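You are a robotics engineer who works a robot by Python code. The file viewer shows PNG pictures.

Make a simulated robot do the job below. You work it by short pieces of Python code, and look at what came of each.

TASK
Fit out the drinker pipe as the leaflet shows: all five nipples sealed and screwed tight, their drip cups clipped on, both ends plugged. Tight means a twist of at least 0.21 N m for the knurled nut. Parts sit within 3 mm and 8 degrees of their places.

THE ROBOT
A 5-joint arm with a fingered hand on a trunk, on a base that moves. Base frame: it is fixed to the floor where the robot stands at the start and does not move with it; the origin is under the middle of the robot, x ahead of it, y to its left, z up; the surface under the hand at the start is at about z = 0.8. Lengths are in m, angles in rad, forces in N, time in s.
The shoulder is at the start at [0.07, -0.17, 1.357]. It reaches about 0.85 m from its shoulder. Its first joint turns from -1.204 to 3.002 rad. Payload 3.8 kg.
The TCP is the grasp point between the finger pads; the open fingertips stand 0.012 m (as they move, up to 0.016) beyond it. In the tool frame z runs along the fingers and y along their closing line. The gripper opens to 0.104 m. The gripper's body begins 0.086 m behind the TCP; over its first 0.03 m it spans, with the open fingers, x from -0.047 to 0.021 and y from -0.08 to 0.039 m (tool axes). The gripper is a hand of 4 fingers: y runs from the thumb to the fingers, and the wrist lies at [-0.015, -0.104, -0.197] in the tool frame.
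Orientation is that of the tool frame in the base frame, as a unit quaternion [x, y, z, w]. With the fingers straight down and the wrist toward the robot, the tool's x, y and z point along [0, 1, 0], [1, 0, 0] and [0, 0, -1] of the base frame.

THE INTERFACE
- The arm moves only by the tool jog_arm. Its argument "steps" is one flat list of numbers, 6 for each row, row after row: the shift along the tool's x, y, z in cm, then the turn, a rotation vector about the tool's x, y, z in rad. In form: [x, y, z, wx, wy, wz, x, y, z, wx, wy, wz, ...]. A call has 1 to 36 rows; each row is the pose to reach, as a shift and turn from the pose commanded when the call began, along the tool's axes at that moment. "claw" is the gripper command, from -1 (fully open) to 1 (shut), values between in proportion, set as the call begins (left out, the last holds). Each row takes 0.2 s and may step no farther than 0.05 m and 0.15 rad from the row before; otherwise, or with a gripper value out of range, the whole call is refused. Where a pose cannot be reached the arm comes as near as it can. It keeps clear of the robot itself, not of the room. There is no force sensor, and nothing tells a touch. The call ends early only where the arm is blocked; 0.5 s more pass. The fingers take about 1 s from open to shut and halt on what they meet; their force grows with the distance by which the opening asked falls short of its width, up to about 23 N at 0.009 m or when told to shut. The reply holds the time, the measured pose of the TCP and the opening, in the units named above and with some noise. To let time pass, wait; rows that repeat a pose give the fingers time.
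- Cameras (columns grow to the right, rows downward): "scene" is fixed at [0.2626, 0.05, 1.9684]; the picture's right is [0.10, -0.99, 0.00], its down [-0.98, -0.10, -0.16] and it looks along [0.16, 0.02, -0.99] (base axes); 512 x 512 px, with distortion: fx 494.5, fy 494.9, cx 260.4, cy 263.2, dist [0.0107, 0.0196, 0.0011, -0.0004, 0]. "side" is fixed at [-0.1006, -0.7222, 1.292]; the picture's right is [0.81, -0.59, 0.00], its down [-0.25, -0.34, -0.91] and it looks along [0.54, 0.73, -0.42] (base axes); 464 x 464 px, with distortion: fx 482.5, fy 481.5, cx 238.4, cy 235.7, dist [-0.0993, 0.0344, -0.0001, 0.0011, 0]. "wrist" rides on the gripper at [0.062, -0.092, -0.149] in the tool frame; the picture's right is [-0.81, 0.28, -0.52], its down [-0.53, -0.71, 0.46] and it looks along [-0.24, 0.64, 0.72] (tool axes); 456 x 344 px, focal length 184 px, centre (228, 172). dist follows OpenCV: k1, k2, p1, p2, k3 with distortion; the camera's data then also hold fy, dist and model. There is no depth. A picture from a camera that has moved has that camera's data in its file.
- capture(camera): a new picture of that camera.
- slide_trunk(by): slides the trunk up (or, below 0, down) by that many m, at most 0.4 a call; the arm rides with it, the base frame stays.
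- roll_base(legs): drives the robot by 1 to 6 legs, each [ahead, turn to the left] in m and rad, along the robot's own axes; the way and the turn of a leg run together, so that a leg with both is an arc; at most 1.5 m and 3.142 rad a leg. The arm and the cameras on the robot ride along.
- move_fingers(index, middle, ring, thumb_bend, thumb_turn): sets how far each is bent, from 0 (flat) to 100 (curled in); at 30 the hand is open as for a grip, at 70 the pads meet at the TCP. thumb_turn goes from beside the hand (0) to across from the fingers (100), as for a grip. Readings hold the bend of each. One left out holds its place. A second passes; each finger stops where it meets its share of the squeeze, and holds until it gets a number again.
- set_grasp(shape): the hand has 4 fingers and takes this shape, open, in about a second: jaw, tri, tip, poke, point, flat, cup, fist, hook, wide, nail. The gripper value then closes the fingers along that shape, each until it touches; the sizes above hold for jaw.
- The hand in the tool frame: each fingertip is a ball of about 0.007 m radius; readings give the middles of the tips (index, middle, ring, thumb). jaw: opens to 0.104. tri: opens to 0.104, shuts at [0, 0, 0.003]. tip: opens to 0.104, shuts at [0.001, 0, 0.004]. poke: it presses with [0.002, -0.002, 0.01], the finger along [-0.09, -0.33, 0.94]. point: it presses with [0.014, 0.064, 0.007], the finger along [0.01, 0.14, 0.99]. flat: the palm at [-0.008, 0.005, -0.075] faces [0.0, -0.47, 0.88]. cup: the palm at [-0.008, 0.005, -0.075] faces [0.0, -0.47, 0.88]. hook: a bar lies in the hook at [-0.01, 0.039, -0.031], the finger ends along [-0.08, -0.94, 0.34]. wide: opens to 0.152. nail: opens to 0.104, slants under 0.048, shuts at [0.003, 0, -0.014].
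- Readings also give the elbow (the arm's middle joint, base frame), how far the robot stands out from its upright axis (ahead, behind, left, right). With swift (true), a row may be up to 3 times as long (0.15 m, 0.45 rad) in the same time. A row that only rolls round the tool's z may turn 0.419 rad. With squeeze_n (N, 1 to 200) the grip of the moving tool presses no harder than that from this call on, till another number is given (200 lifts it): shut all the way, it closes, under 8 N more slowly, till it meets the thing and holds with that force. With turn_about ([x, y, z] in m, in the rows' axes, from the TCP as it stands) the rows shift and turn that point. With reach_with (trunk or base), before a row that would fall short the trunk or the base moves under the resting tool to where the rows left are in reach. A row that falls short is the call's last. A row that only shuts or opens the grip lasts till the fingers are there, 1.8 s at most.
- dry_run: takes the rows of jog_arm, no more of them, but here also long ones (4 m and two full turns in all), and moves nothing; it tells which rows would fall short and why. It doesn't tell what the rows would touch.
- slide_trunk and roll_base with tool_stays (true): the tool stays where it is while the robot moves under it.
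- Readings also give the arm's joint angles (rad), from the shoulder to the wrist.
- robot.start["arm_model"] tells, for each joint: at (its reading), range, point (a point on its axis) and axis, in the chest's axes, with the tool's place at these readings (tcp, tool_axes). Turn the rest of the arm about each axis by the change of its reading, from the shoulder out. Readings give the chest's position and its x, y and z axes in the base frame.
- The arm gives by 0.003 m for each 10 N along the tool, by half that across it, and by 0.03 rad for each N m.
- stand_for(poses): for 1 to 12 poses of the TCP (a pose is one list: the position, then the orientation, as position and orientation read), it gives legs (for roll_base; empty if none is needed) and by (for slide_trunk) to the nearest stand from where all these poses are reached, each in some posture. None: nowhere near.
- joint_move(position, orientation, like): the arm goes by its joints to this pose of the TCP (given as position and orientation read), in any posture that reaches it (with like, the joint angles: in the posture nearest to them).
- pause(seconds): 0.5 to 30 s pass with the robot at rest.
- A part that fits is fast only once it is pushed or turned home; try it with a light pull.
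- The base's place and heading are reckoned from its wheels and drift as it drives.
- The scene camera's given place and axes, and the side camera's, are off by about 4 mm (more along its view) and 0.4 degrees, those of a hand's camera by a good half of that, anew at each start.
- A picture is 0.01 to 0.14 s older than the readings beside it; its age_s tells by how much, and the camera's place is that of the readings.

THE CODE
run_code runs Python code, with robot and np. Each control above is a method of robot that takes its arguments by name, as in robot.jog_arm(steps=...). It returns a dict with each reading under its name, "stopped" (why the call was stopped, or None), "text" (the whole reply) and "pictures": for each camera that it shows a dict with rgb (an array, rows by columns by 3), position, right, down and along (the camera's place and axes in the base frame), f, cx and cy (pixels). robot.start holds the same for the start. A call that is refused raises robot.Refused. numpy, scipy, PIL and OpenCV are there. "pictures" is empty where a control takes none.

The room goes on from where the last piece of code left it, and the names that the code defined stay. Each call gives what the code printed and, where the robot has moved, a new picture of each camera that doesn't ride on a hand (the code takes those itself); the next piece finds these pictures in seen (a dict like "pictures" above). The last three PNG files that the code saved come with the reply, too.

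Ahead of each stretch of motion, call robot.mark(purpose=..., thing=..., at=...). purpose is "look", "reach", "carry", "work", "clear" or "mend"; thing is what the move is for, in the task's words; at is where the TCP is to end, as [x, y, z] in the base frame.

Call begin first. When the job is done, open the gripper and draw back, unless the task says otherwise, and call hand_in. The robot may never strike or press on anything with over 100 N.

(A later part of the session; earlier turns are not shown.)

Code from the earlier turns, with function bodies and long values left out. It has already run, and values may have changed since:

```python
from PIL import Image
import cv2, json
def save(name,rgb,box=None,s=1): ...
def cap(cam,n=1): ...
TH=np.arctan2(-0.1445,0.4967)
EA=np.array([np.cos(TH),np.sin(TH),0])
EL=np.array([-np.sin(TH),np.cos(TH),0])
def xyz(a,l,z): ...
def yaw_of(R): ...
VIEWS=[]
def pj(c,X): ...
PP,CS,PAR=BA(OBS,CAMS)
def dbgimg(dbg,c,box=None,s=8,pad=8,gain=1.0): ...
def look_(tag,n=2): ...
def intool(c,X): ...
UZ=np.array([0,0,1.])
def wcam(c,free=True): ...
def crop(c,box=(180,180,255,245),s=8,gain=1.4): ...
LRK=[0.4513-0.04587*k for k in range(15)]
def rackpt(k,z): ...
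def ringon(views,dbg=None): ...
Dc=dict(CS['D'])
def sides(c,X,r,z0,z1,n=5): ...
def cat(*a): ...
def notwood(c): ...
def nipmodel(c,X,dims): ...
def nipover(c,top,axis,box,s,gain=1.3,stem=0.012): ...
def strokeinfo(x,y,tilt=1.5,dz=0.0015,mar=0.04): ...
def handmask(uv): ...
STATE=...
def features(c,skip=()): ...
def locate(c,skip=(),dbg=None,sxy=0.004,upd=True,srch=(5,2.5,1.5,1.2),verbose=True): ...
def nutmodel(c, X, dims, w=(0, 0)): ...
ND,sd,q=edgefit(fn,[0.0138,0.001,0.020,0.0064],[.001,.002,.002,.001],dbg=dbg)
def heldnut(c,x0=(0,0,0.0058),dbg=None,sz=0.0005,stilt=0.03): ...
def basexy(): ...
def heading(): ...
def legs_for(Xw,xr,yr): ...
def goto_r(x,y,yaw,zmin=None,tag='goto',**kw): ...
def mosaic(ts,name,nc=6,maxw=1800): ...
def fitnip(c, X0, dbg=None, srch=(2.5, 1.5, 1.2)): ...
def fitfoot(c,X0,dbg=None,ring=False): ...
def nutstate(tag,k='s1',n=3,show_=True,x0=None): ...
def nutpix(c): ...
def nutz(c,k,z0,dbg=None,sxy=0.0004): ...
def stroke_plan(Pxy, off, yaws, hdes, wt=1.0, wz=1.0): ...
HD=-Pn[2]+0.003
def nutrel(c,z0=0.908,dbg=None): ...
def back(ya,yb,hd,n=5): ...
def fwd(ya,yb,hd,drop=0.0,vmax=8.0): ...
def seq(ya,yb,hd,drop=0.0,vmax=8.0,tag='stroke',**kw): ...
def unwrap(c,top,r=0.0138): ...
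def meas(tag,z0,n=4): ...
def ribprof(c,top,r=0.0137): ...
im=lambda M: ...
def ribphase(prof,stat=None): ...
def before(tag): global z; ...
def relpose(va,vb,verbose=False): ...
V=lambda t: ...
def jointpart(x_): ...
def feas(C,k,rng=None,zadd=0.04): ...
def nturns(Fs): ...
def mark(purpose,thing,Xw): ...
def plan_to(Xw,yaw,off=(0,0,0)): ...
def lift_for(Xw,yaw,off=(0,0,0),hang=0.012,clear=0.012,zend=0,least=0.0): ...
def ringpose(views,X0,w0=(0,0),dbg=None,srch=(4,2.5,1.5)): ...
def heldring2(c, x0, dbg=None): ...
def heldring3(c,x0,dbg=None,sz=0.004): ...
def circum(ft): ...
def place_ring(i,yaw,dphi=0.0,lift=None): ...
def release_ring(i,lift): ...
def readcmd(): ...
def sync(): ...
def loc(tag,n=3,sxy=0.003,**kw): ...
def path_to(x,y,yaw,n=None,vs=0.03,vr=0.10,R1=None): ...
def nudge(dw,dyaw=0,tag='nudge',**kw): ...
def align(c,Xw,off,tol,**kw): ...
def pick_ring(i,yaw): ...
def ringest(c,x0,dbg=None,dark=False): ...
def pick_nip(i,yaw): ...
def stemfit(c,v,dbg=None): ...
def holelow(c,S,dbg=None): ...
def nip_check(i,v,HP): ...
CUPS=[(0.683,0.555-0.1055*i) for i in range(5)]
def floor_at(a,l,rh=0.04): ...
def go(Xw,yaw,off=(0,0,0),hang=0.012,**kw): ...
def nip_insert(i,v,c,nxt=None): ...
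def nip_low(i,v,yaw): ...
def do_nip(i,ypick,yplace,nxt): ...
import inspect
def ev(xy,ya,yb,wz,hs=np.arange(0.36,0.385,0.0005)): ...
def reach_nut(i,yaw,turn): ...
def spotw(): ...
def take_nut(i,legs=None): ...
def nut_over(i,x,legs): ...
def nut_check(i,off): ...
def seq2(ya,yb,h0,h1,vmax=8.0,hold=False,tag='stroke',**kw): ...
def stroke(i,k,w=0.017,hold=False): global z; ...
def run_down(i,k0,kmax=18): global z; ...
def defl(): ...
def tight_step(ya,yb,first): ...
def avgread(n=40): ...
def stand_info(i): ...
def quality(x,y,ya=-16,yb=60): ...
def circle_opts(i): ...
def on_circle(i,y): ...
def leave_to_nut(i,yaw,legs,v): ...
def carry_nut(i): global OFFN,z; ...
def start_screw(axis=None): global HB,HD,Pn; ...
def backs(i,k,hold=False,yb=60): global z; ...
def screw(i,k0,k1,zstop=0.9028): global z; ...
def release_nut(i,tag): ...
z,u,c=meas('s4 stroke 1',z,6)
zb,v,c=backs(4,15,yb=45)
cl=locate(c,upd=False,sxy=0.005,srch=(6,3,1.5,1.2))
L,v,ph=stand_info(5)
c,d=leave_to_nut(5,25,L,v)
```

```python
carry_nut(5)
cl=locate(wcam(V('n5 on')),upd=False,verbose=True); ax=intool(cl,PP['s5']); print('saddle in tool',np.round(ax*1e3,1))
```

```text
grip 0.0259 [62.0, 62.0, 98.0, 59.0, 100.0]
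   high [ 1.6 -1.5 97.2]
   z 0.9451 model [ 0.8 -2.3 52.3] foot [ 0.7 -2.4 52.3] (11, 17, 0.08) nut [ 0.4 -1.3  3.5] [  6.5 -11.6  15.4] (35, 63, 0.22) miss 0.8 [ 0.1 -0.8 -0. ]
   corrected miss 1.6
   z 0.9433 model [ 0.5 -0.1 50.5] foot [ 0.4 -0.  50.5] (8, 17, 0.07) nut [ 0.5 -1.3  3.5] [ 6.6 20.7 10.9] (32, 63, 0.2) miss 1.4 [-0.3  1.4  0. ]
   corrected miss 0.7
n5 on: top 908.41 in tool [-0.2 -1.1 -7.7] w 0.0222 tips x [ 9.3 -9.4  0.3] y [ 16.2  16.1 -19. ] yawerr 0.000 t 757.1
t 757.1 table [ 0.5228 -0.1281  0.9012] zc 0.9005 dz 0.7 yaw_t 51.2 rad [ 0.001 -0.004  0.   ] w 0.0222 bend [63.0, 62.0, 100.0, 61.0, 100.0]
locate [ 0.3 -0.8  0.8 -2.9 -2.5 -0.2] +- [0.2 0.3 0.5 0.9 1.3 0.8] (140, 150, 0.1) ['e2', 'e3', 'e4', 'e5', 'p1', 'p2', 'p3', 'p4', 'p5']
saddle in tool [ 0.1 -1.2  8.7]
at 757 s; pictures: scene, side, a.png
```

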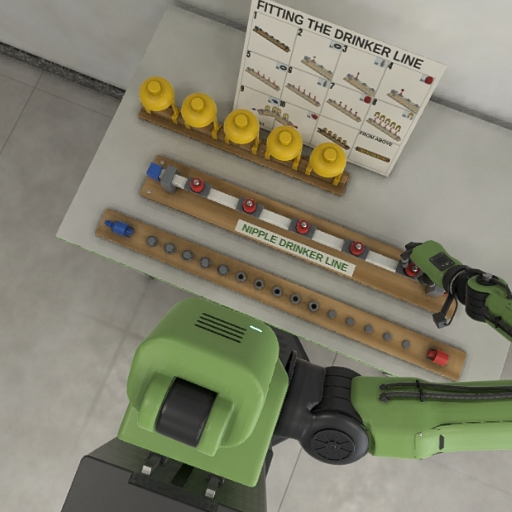

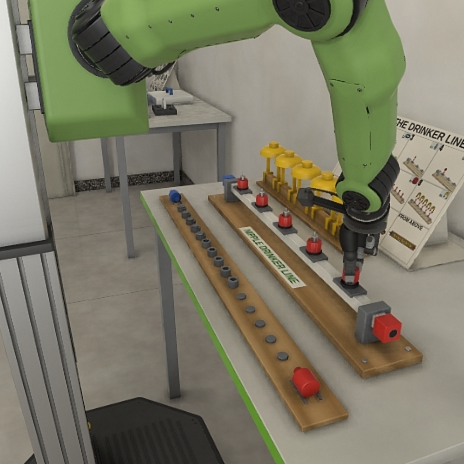

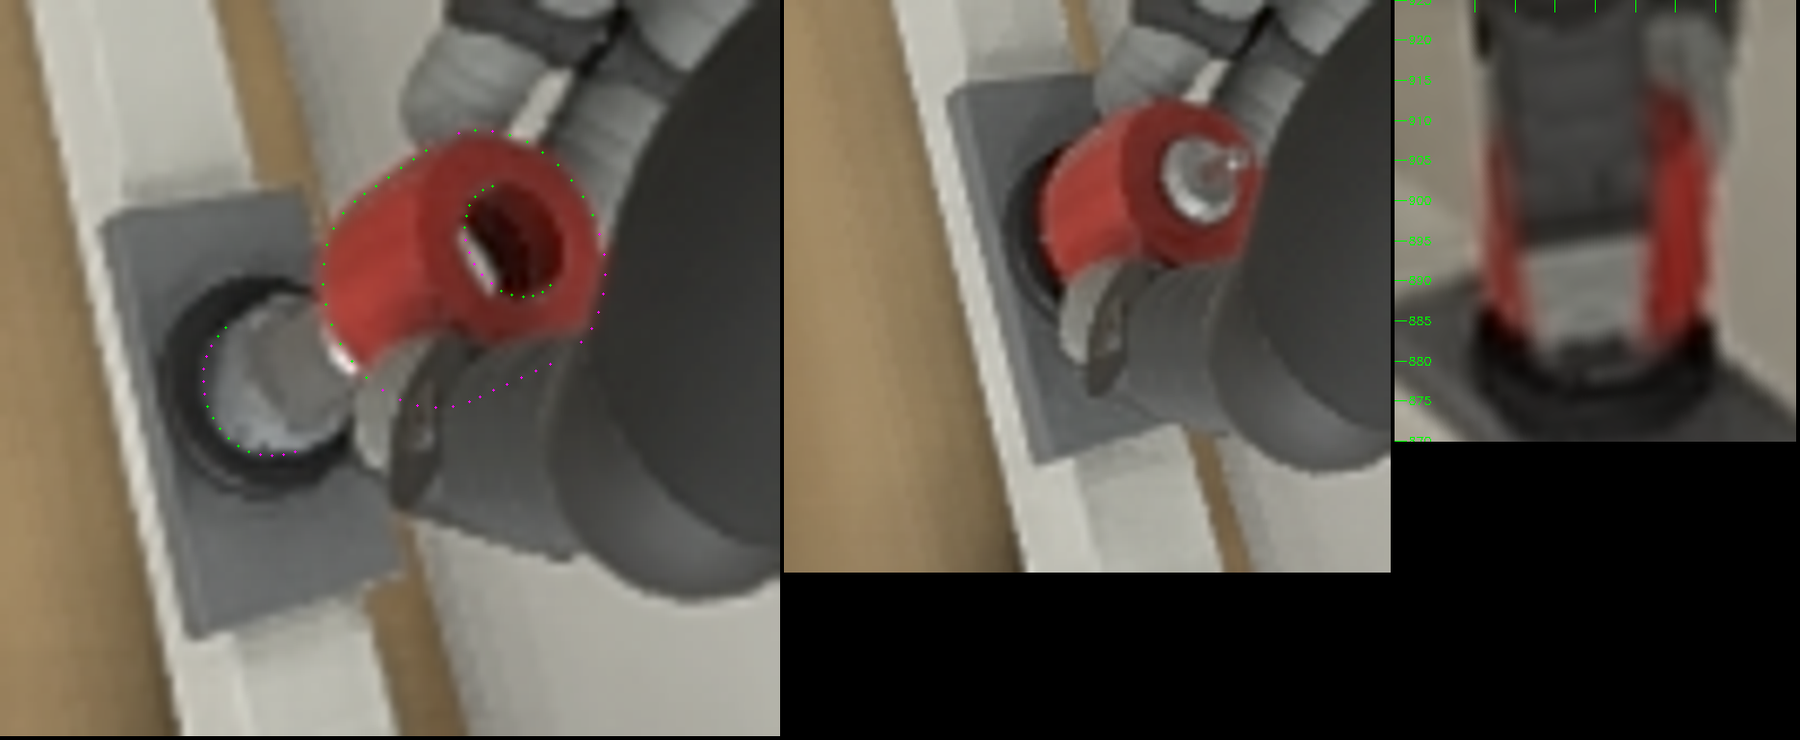

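```python
start_screw(np.array([0.0,-0.0009])); mark('work','nut 5',np.r_[PP['s5'][:2],0.8955])
seq2(48,-16,HD,HD+0.001); z,u,c=meas('s5 stroke 1',z,6)
k=screw(5,2,4)
if z<0.9077: k=screw(5,5,16,0.90)
```

```text
Pn [ 0.3915 -0.3055 -0.3696] HD 0.3696 HB 0.3711 tilt 3.6 margin 0.07 yaw 48.0
s5 stroke 1: top 907.68 in tool [-0.1 -0.3 -8.4] w 0.0216 tips x [ 9.1 -8.   1.3] y [ 17.1  18.1 -18.8] yawerr -0.002 t 760.0
back 907.97 [-1.7  1.1 -8.3] | 2 end 907.18 w 0.0216 defl -1.1 [61.0, 62.0, 100.0, 61.0, 100.0]  767.9
back 907.46 [-2.6  0.6 -7.8] | 3 end 907.14 w 0.0198 defl -0.2 [63.0, 61.0, 100.0, 63.0, 100.0]  774.5
back 906.97 [-2.1  1.4 -7.3] | 4 end 906.26 w 0.0217 defl -0.7 [62.0, 61.0, 100.0, 61.0, 100.0]  782.0
back 906.51 [ -1.5   1.1 -11.8] | 5 end 905.98 w 0.0218 defl 1.0 [62.0, 63.0, 100.0, 62.0, 100.0]  788.7
back 906.24 [ -2.4   0.5 -11.9] | 6 end 905.67 w 0.0208 defl -1.1 [62.0, 61.0, 100.0, 62.0, 100.0]  795.5
back 905.81 [ -1.6   0.9 -11.6] | 7 end 905.11 w 0.0227 defl -1.1 [62.0, 62.0, 100.0, 62.0, 100.0]  802.6
back 905.24 [ -1.6   0.2 -10.8] | 8 end 904.66 w 0.0219 defl 0.2 [62.0, 62.0, 100.0, 62.0, 100.0]  809.5
back 905.05 [ -1.3   0.3 -10.4] | 9 end 904.34 w 0.0213 defl -1.1 [62.0, 62.0, 100.0, 62.0, 100.0]  816.6
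back 904.43 [-1.3  0.9 -9.6] | 10 end 903.67 w 0.0220 defl -0.7 [63.0, 62.0, 100.0, 61.0, 100.0]  823.3
back 903.97 [-1.4  1.  -9.4] | 11 end 903.45 w 0.0211 defl -0.6 [61.0, 62.0, 100.0, 62.0, 100.0]  830.0
back 903.78 [-1.2  1.  -9.1] | 12 end 902.84 w 0.0219 defl -0.1 [63.0, 62.0, 100.0, 62.0, 100.0]  836.7
back 903.74 [-1.4  0.8 -9.1] | 13 end 902.48 w 0.0226 defl 0.4 [63.0, 61.0, 100.0, 61.0, 100.0]  843.8
back 902.84 [-1.1  0.8 -8.1] | 14 end 902.16 w 0.0208 defl -0.2 [62.0, 62.0, 100.0, 63.0, 100.0]  850.8
back 902.73 [-0.7  0.6 -8.7] | 15 end 901.97 w 0.0207 defl 2.8 [63.0, 61.0, 100.0, 62.0, 100.0] STALL 857.4
at 857 s; pictures: scene, side
```

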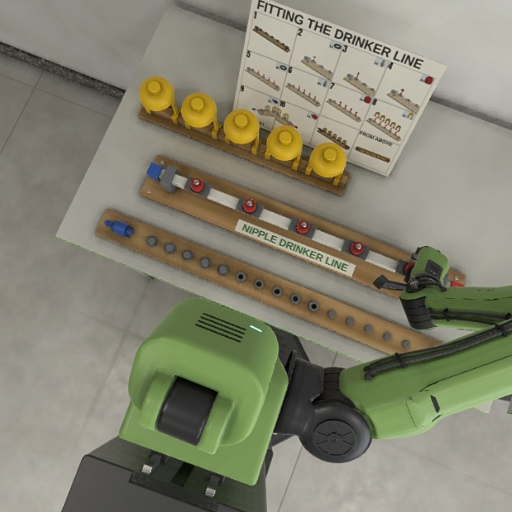

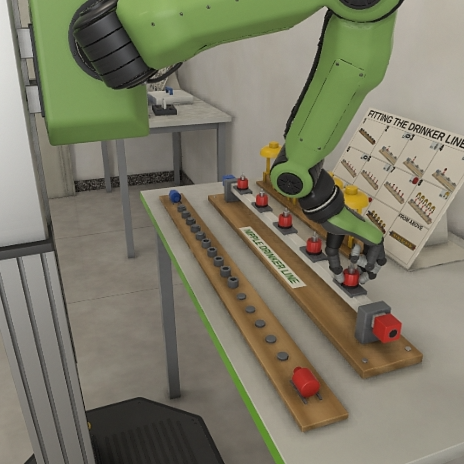

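```python
zb,v,c=backs(5,15,yb=45); print('back %.2f'%(zb*1e3))
d_=tight_step(45,8,True); c=look_('s5 t1',8); mosaic([crop(c,(180,180,260,255),8)],'a.png')
cl=locate(c,upd=False,sxy=0.005,srch=(6,3,1.5,1.2)); print('saddle in tool',np.round(intool(cl,PP['s5'])*1e3,1))
```

```text
back 902.30
   45->8 defl 5.0 x [10.4 -9.5 -4.6] y [ 14.3  18.4 -14.1] [64.0, 62.0, 100.0, 62.0, 100.0] 0.0182 yawerr 0.016
locate [-0.5 -1.6  0.1 -0.  -0.   0.6] +- [4.8 1.4 0.3 1.4 1.5 5.7] (18, 20, 0.11) ['e3', 'e4', 'e5']
saddle in tool [-2.5  2.4  0.7]
at 863 s; pictures: scene, side, a.png
```

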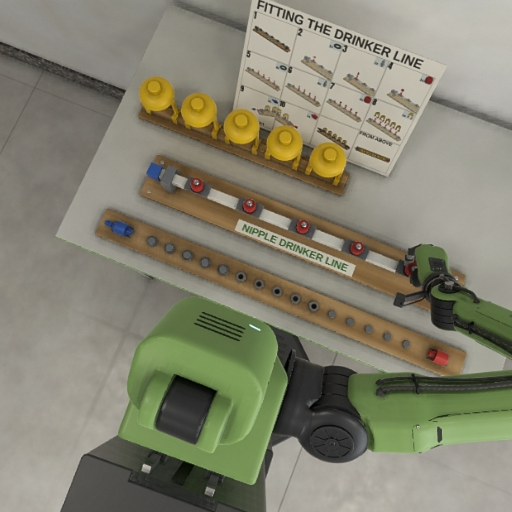

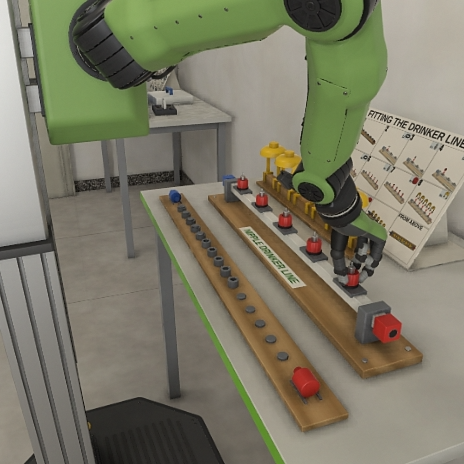

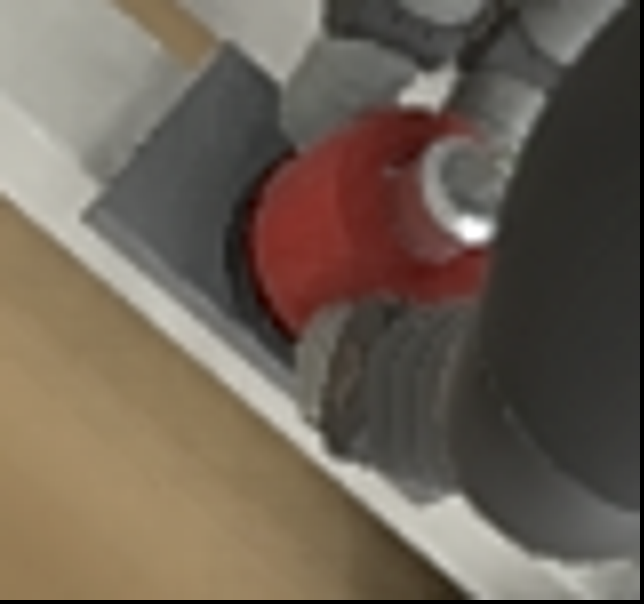

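```python
tq=release_nut(5,'s5 t1'); STATE['s5']=3
c=V('s5 released'); save('a.png',c['rgb'],None,4)
save('b.png',V('s3 st12')['rgb'],None,4); save('c.png',V('s4 st12')['rgb'],None,4)
```

```text
spring-back [  3.3  -1.    0.2   1.3   7.3 -14.2] torque ~0.47 top 902.27
at 864 s; pictures: scene, side, a.png, b.png, c.png
```

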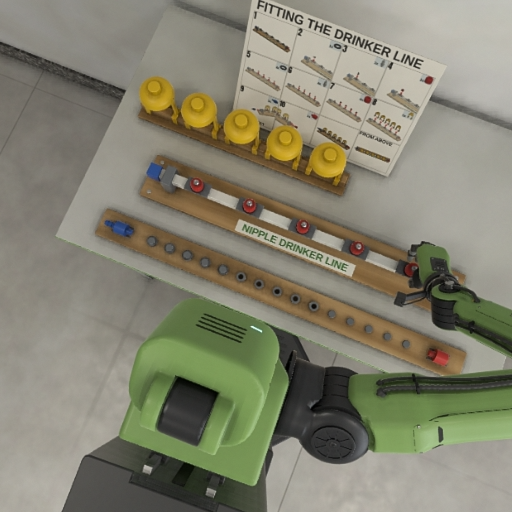

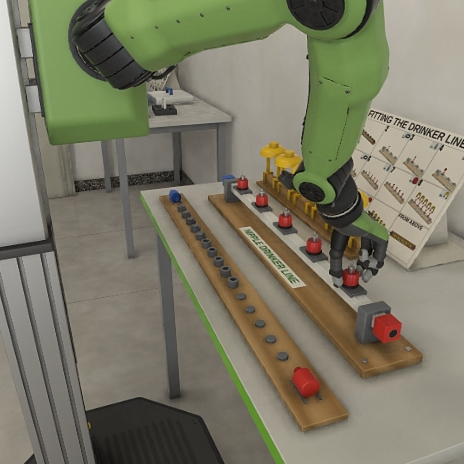

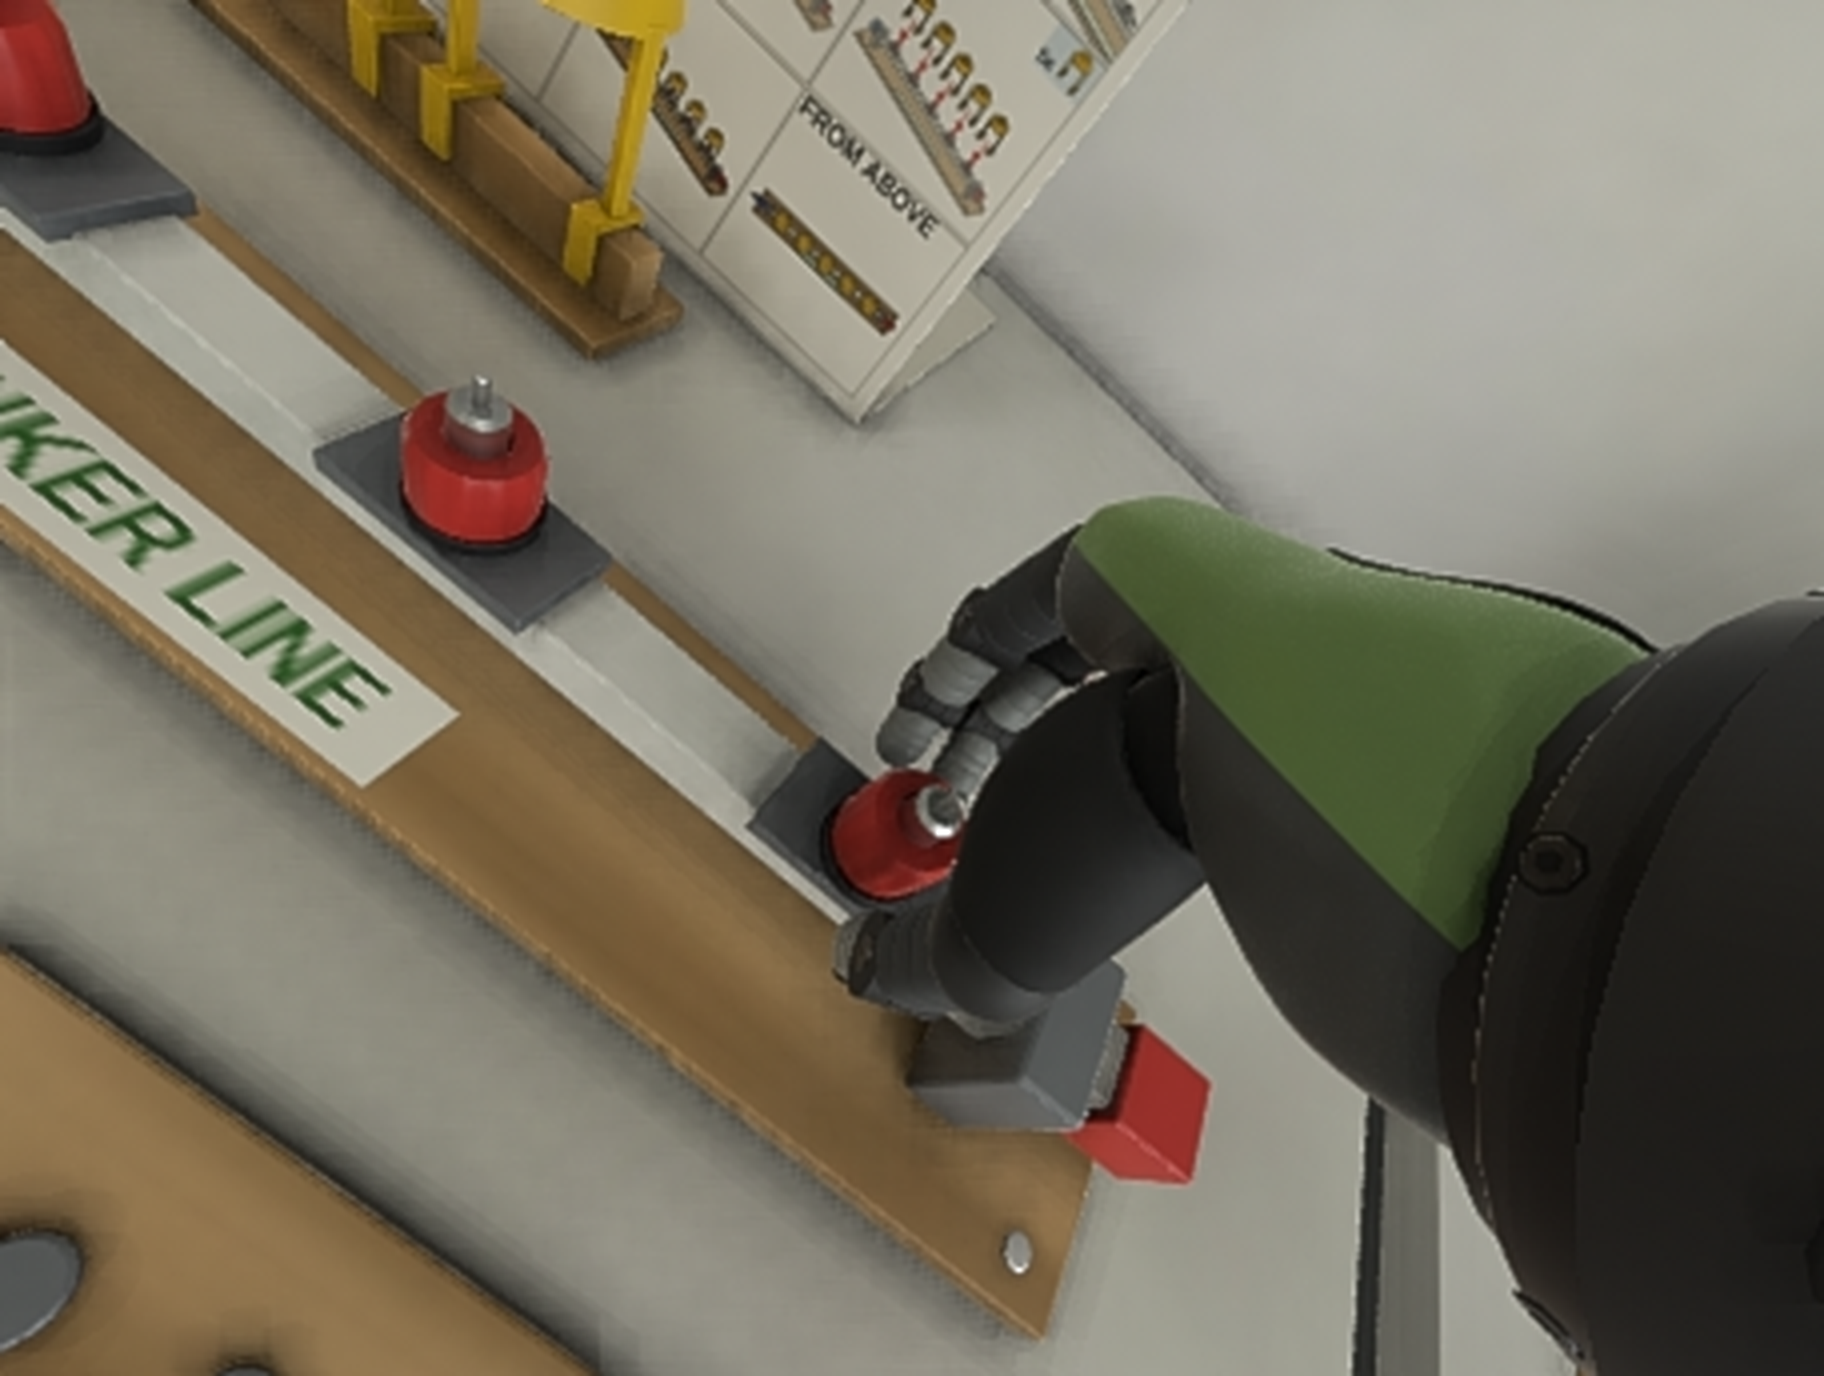

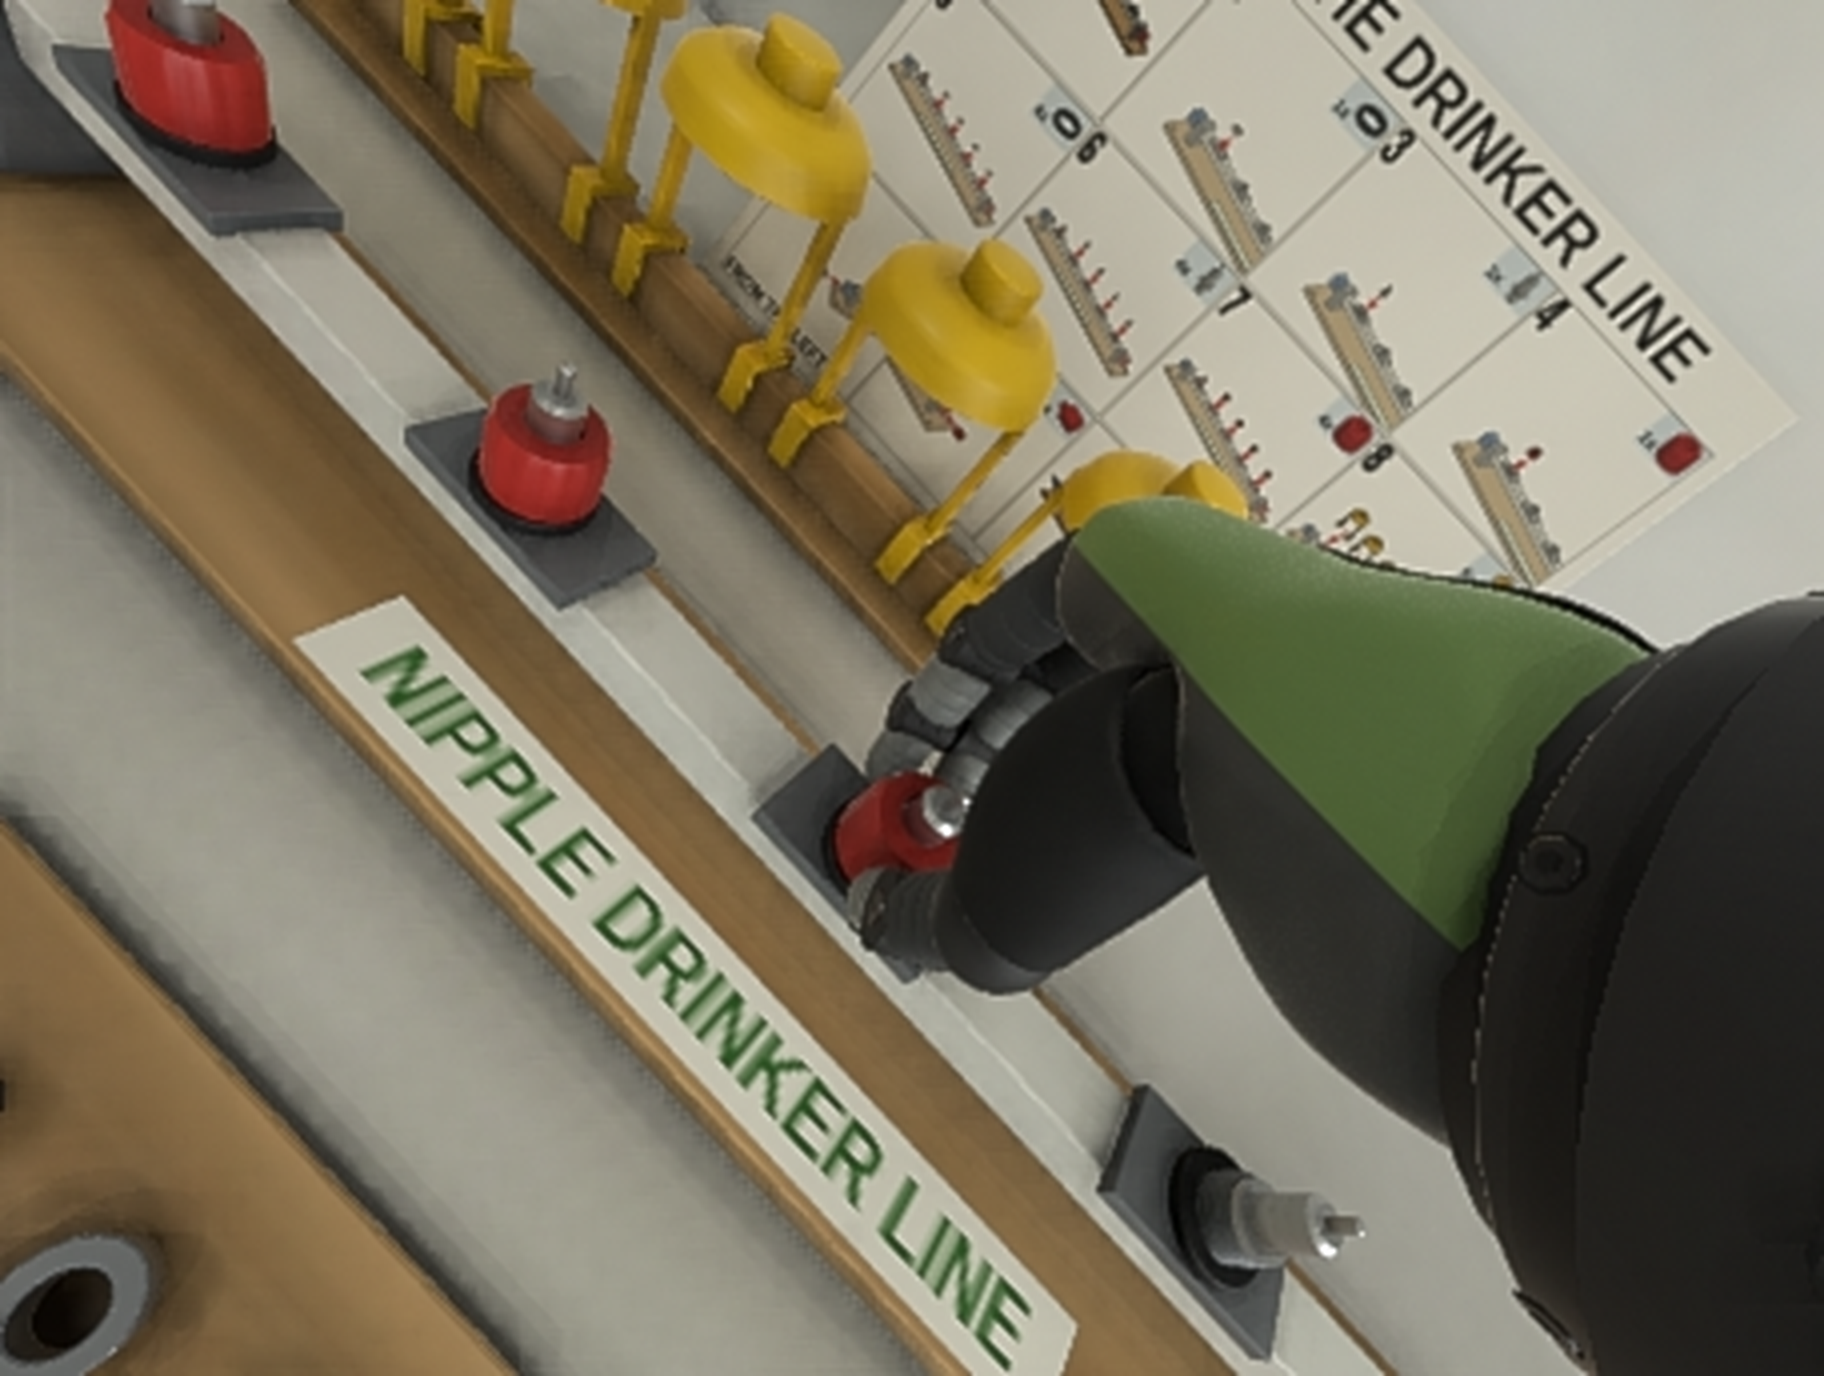

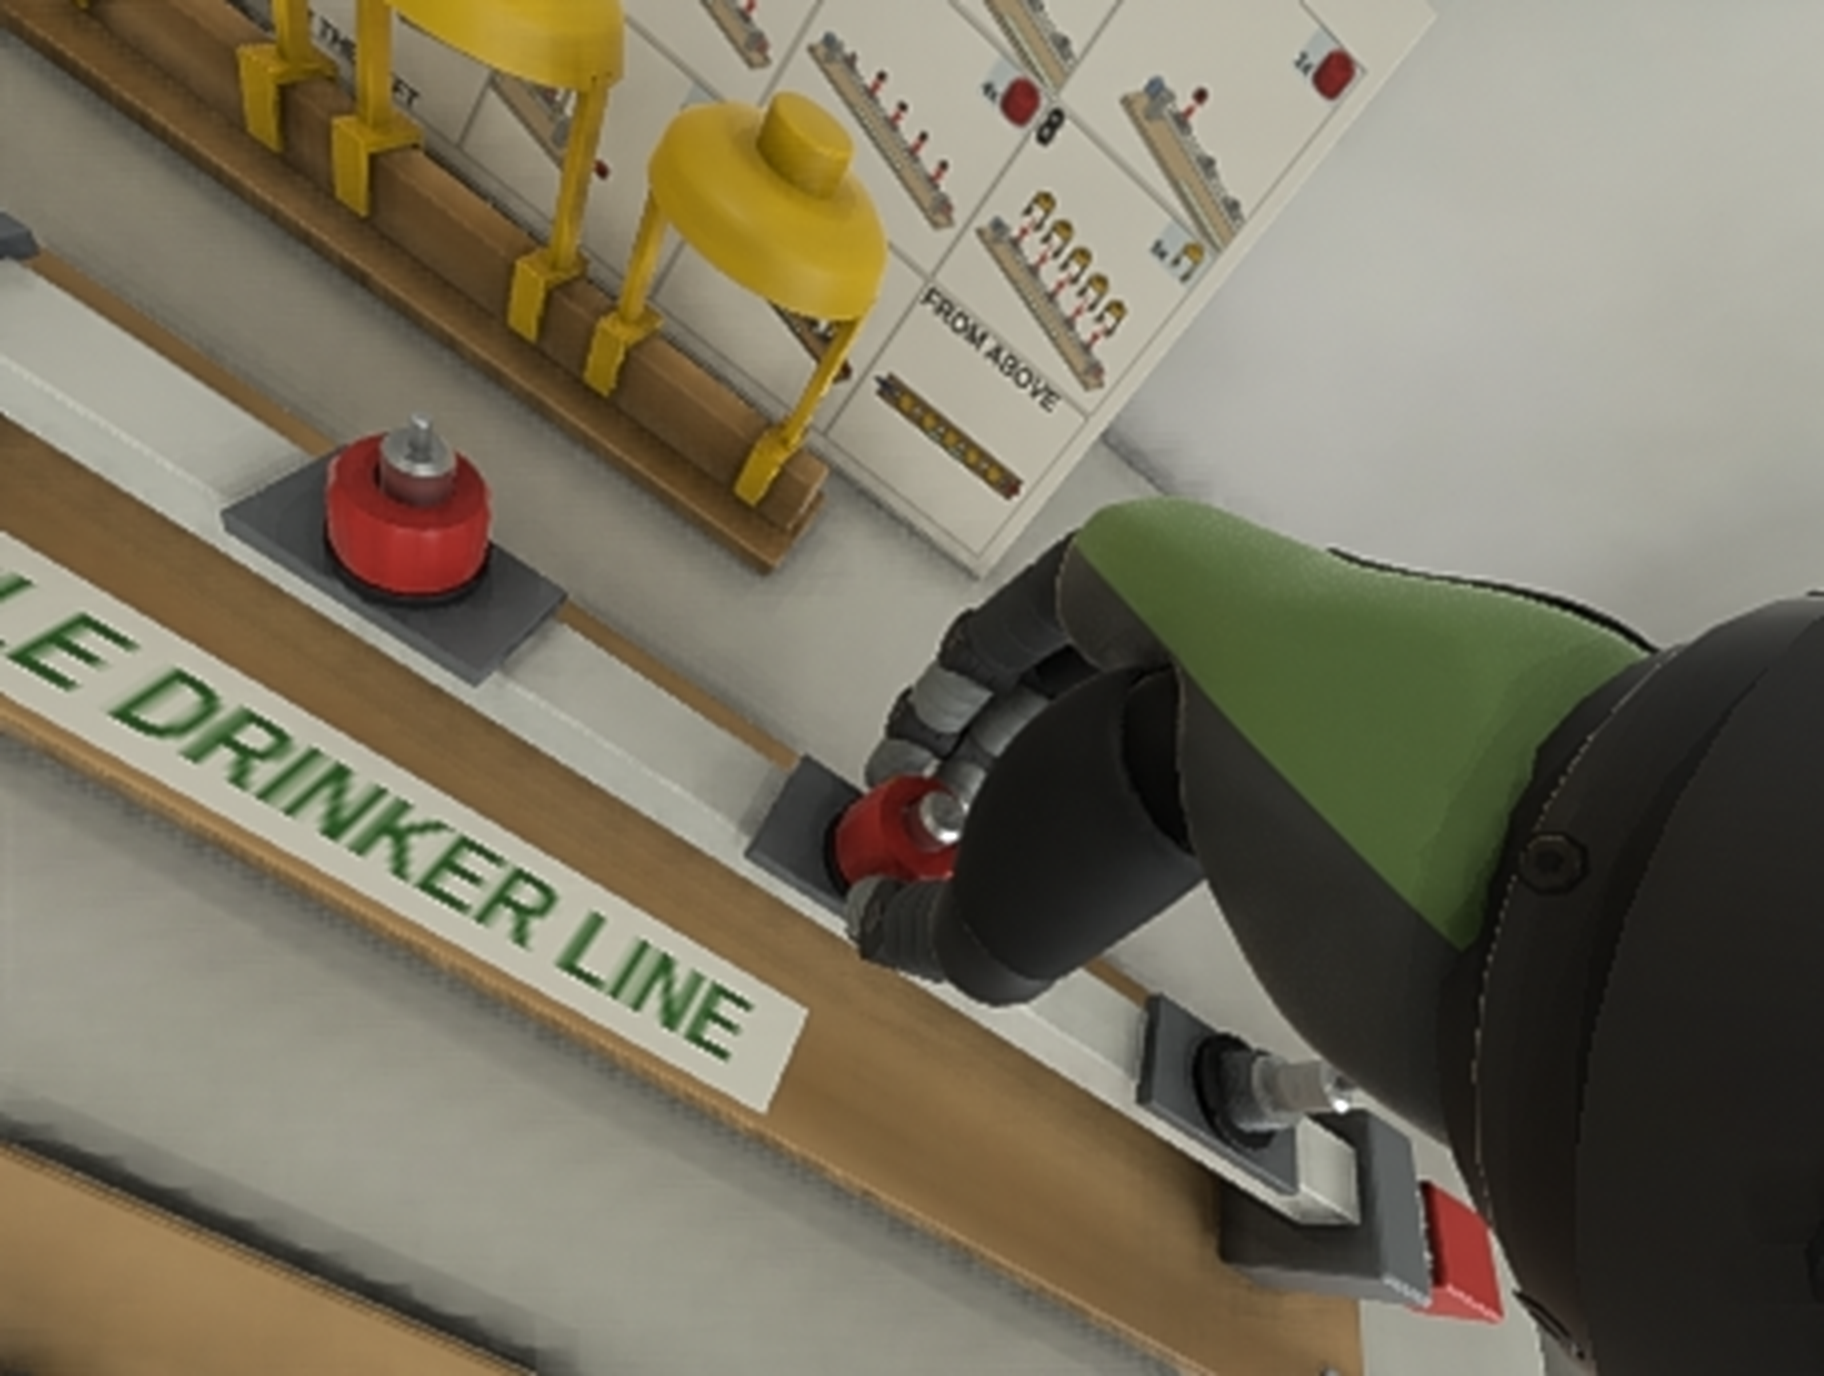

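```python
c=look_('s5 rel2',24)
def big(rgb,box,s,gain=1.0):
    im=Image.fromarray((255*(rgb/255.)**(1/gain)).astype(np.uint8)).crop(box); return np.array(im.resize((int(im.width*s),int(im.height*s)),Image.LANCZOS))
Dc['rgb']=cap('side',24)['rgb']; CS['S']['rgb']=cap('scene',24)['rgb']
mosaic([big(c['rgb'],(80,0,180,95),10),big(V('s4 st12')['rgb'],(50,0,130,65),11)],'a.png')
mosaic([big(CS['S']['rgb'],(130,65,360,205),8)],'b.png')
print(CUPS,[ (v['tag'],round(np.degrees(yaw_of(wcam(v)['tool'][1])-TH))) for v in VIEWS if v['tag'].startswith(('s2 st8','s2 t','s2 rel','s3 t','s3 rel','s4 t','s4 rel','after turn','n high'))])
```

```text
[(0.683, 0.555), (0.683, 0.44950000000000007), (0.683, 0.3440000000000001), (0.683, 0.23850000000000005), (0.683, 0.13300000000000006)] [('after turn', 74), ('n high s2', 100), ('s2 st8', 35), ('s2 t1', 82), ('s2 t2', 36), ('s2 t3', 67), ('s2 t4', 56), ('s2 released', 55), ('after turn', 39), ('n high s3', 84), ('s3 t1', 46), ('s3 released', 46), ('after turn', 30), ('n high s4', 68), ('s4 t1', 30), ('s4 released', 30), ('after turn', 13), ('n high s5', 51)]
at 864 s; pictures: a.png, b.png
```

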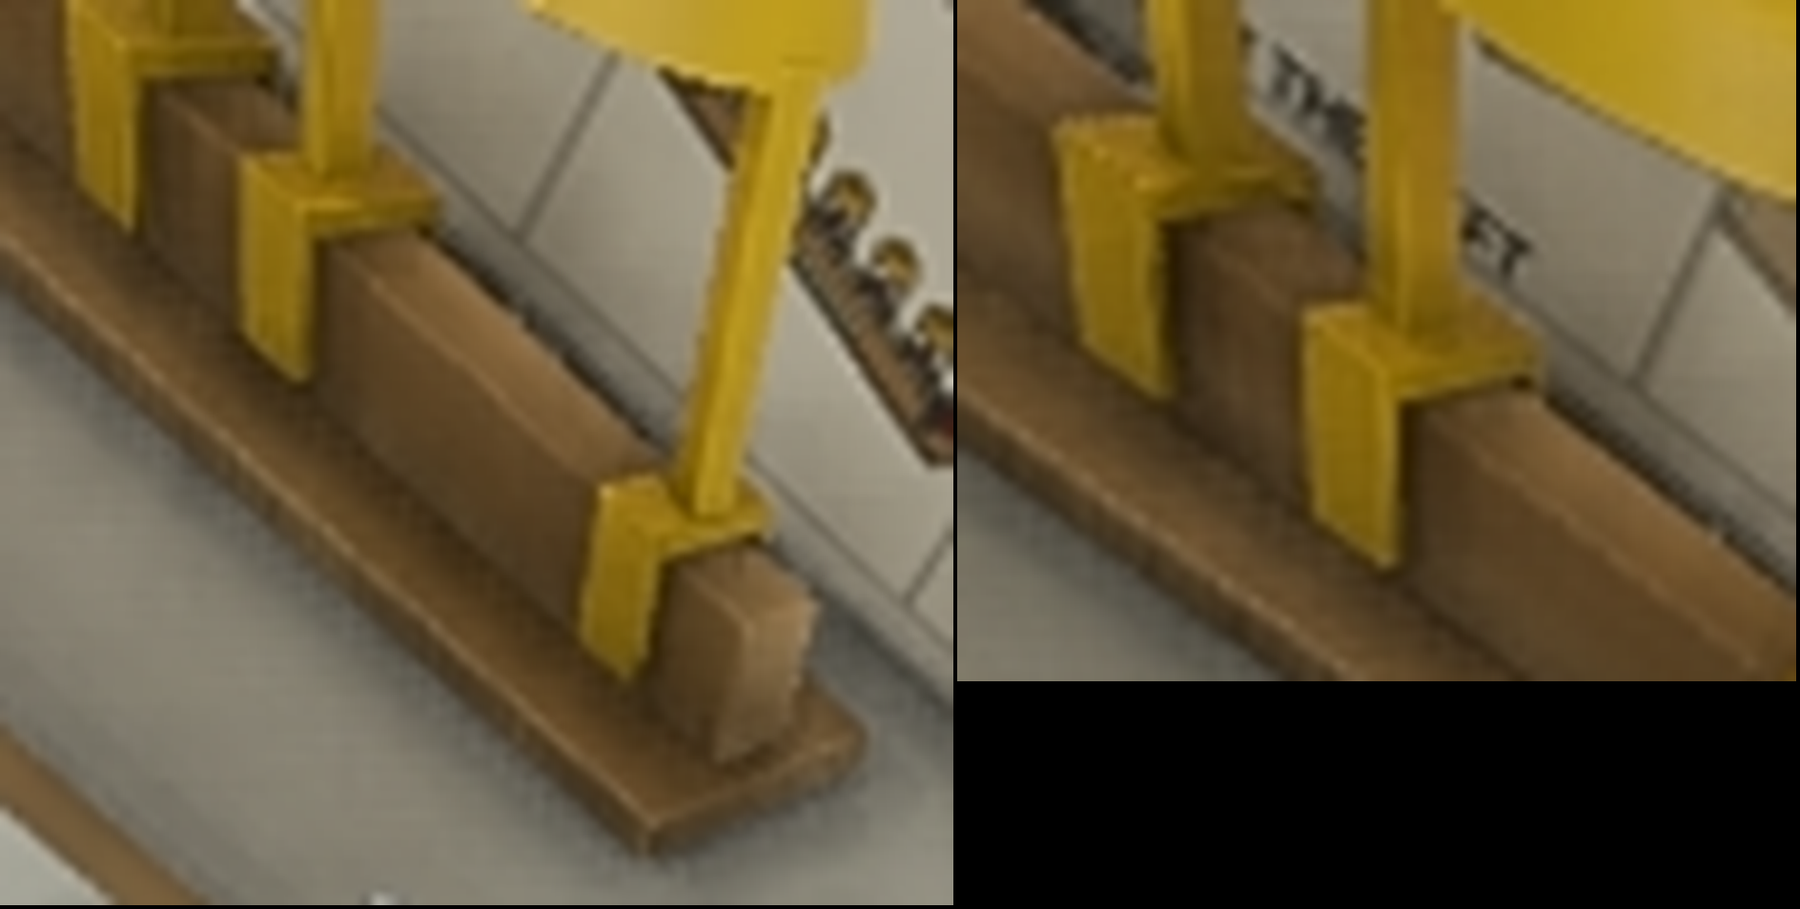

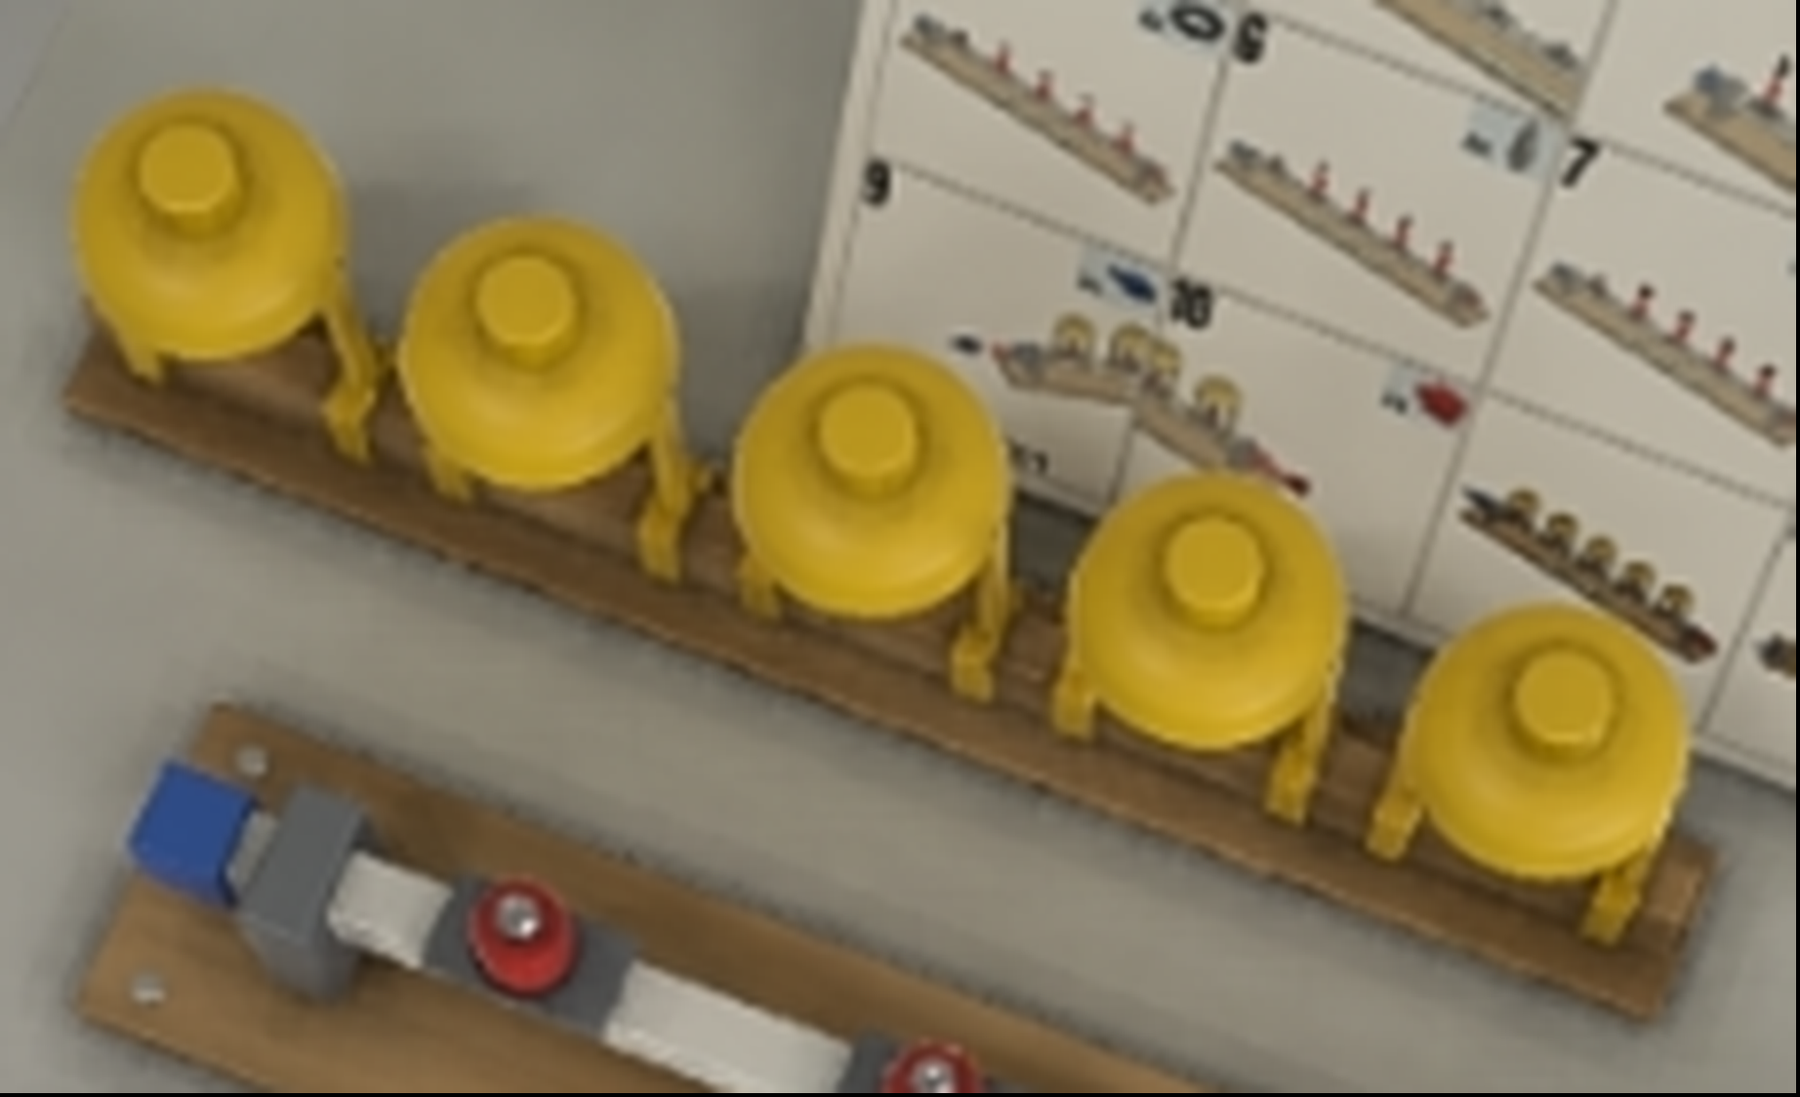

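```python
LV={}
for t in ['s2 st8','s2 st12','s2 t2','s2 released','s3 st12','s3 st6','s3 released','s4 st12','s4 st7','s4 released','s5 st12','s5 rel2','s5 b12','s4 b12']:
    print(t,end=' '); LV[t]=locate(wcam(V(t)),upd=False,sxy=0.006,srch=(7,3,1.5,1.2))
```

```text
s2 st8 locate [-1.5 -5.1  1.  -0.4  0.1 -1.5] +- [5.8 1.7 0.2 1.3 1.5 5.8] (16, 20, 0.1) ['e1', 'e2', 'e3']
s2 st12 locate [-1.6 -5.6  0.9 -1.4  0.4 -0.2] +- [5.8 1.7 0.2 1.4 1.5 5.8] (16, 20, 0.11) ['e1', 'e2', 'e3']
s2 t2 locate [-1.3 -4.4  1.1 -0.7  0.2 -0.7] +- [5.8 1.7 0.2 1.2 1.5 5.8] (18, 20, 0.1) ['e1', 'e2', 'e3']
s2 released locate [  0.5  -6.1  -0.3  -0.1  -0.5 -11.7] +- [0.2 0.1 0.2 1.4 1.5 1.1] (27, 44, 0.26) ['e1', 'e2', 'e3', 'p1']
s3 st12 locate [-0.5 -3.8  1.2 -0.7  0.  -8.7] +- [0.2 0.1 0.1 0.9 1.5 1. ] (39, 59, 0.22) ['e1', 'e2', 'e3', 'e4', 'p2']
s3 st6 locate [-1.2 -2.1  1.   1.8 -0.7 -5.2] +- [0.2 0.1 0.1 0.9 1.5 1. ] (42, 59, 0.26) ['e1', 'e2', 'e3', 'e4', 'p2']
s3 released locate [-0.9 -3.4  0.5 -1.  -2.2 -6.2] +- [0.2 0.1 0.2 1.1 1.3 0.7] (71, 102, 0.29) ['e1', 'e2', 'e3', 'e4', 'p1', 'p2', 'p3']
s4 st12 locate [-0.7 -2.2  1.  -1.1  0.4 -0.9] +- [5.8 1.7 0.2 1.1 1.5 5.7] (22, 25, 0.18) ['e3', 'e4', 'e5']
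s4 st7 locate [-0.6 -2.   1.5 -2.3  0.7 -0.7] +- [5.8 1.7 0.1 1.  1.5 5.8] (21, 25, 0.19) ['e3', 'e4', 'e5']
s4 released locate [-0.1 -3.8  1.1 -0.4 -0.4 -4.3] +- [0.2 0.1 0.2 1.1 1.5 0.9] (41, 54, 0.21) ['e2', 'e3', 'e4', 'e5', 'p5']
s5 st12 locate [-0.3 -1.   1.2  0.8 -0.2 -0.8] +- [5.8 1.7 0.3 1.5 1.5 5.6] (11, 15, 0.1) ['e4', 'e5']
s5 rel2 locate [-0.2 -0.7  0.7  0.7 -0.2  0.1] +- [5.8 1.7 0.3 1.3 1.5 5.8] (15, 20, 0.11) ['e3', 'e4', 'e5']
s5 b12 locate [ 1.3 -0.4  0.8 -2.4 -2.9  0.8] +- [0.3 0.4 0.5 1.  1.3 1. ] (126, 145, 0.1) ['e2', 'e3', 'e4', 'p1', 'p2', 'p3', 'p4', 'p5']
s4 b12 locate [ 0.4 -2.4  0.8 -0.3 -2.8 -4.3] +- [0.2 0.2 0.4 1.2 1.4 1. ] (125, 145, 0.1) ['e1', 'e2', 'e3', 'p1', 'p2', 'p3', 'p4', 'p5']
at 864 s; pictures: none, as the robot has not moved
```

```python
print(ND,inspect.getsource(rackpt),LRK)
S_=CS['S']; 
def grid(c,a0,a1,l0,l1,z,res=0.0005,step=0.02):
    ga=np.arange(a1,a0,-res); gl=np.arange(l1,l0,-res); P=ga[:,None,None]*EA+gl[None,:,None]*EL+z*UZ+xyz(0,0,0)
    uv=pj(c,P).astype(np.float32); uv[(P-c['position'])@c['along']<0.02]=-10; im=cv2.remap(c['rgb'],uv[...,0],uv[...,1],cv2.INTER_CUBIC)
    for a in np.arange(np.ceil(a0/step)*step,a1,step):
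        y=int((a1-a)/res); cv2.line(im,(0,y),(10,y),(0,255,0),1); cv2.putText(im,f'{a*1e3:.0f}',(12,y+4),0,0.4,(0,255,0),1)
    for l in np.arange(np.ceil(l0/step)*step,l1,step):
        x=int((l1-l)/res); cv2.line(im,(x,0),(x,10),(0,255,0),1); cv2.putText(im,f'{l*1e3:.0f}',(x-12,22),0,0.4,(0,255,0),1)
    return im
mosaic([grid(S_,0.33,0.60,-0.32,0.58,0.815,0.0005,0.04),grid(LV['s4 b12'],0.33,0.52,-0.1,0.58,0.815,0.0004,0.02),grid(LV['s3 released'],0.33,0.52,-0.1,0.58,0.815,0.0004,0.02)],'a.png',nc=1)
```

```text
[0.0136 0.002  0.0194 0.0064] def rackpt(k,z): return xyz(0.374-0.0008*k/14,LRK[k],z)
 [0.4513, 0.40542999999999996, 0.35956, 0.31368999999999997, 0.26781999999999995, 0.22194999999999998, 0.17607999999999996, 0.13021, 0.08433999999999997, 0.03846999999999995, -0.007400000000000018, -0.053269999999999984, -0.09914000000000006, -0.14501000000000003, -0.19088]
at 864 s; pictures: a.png
```

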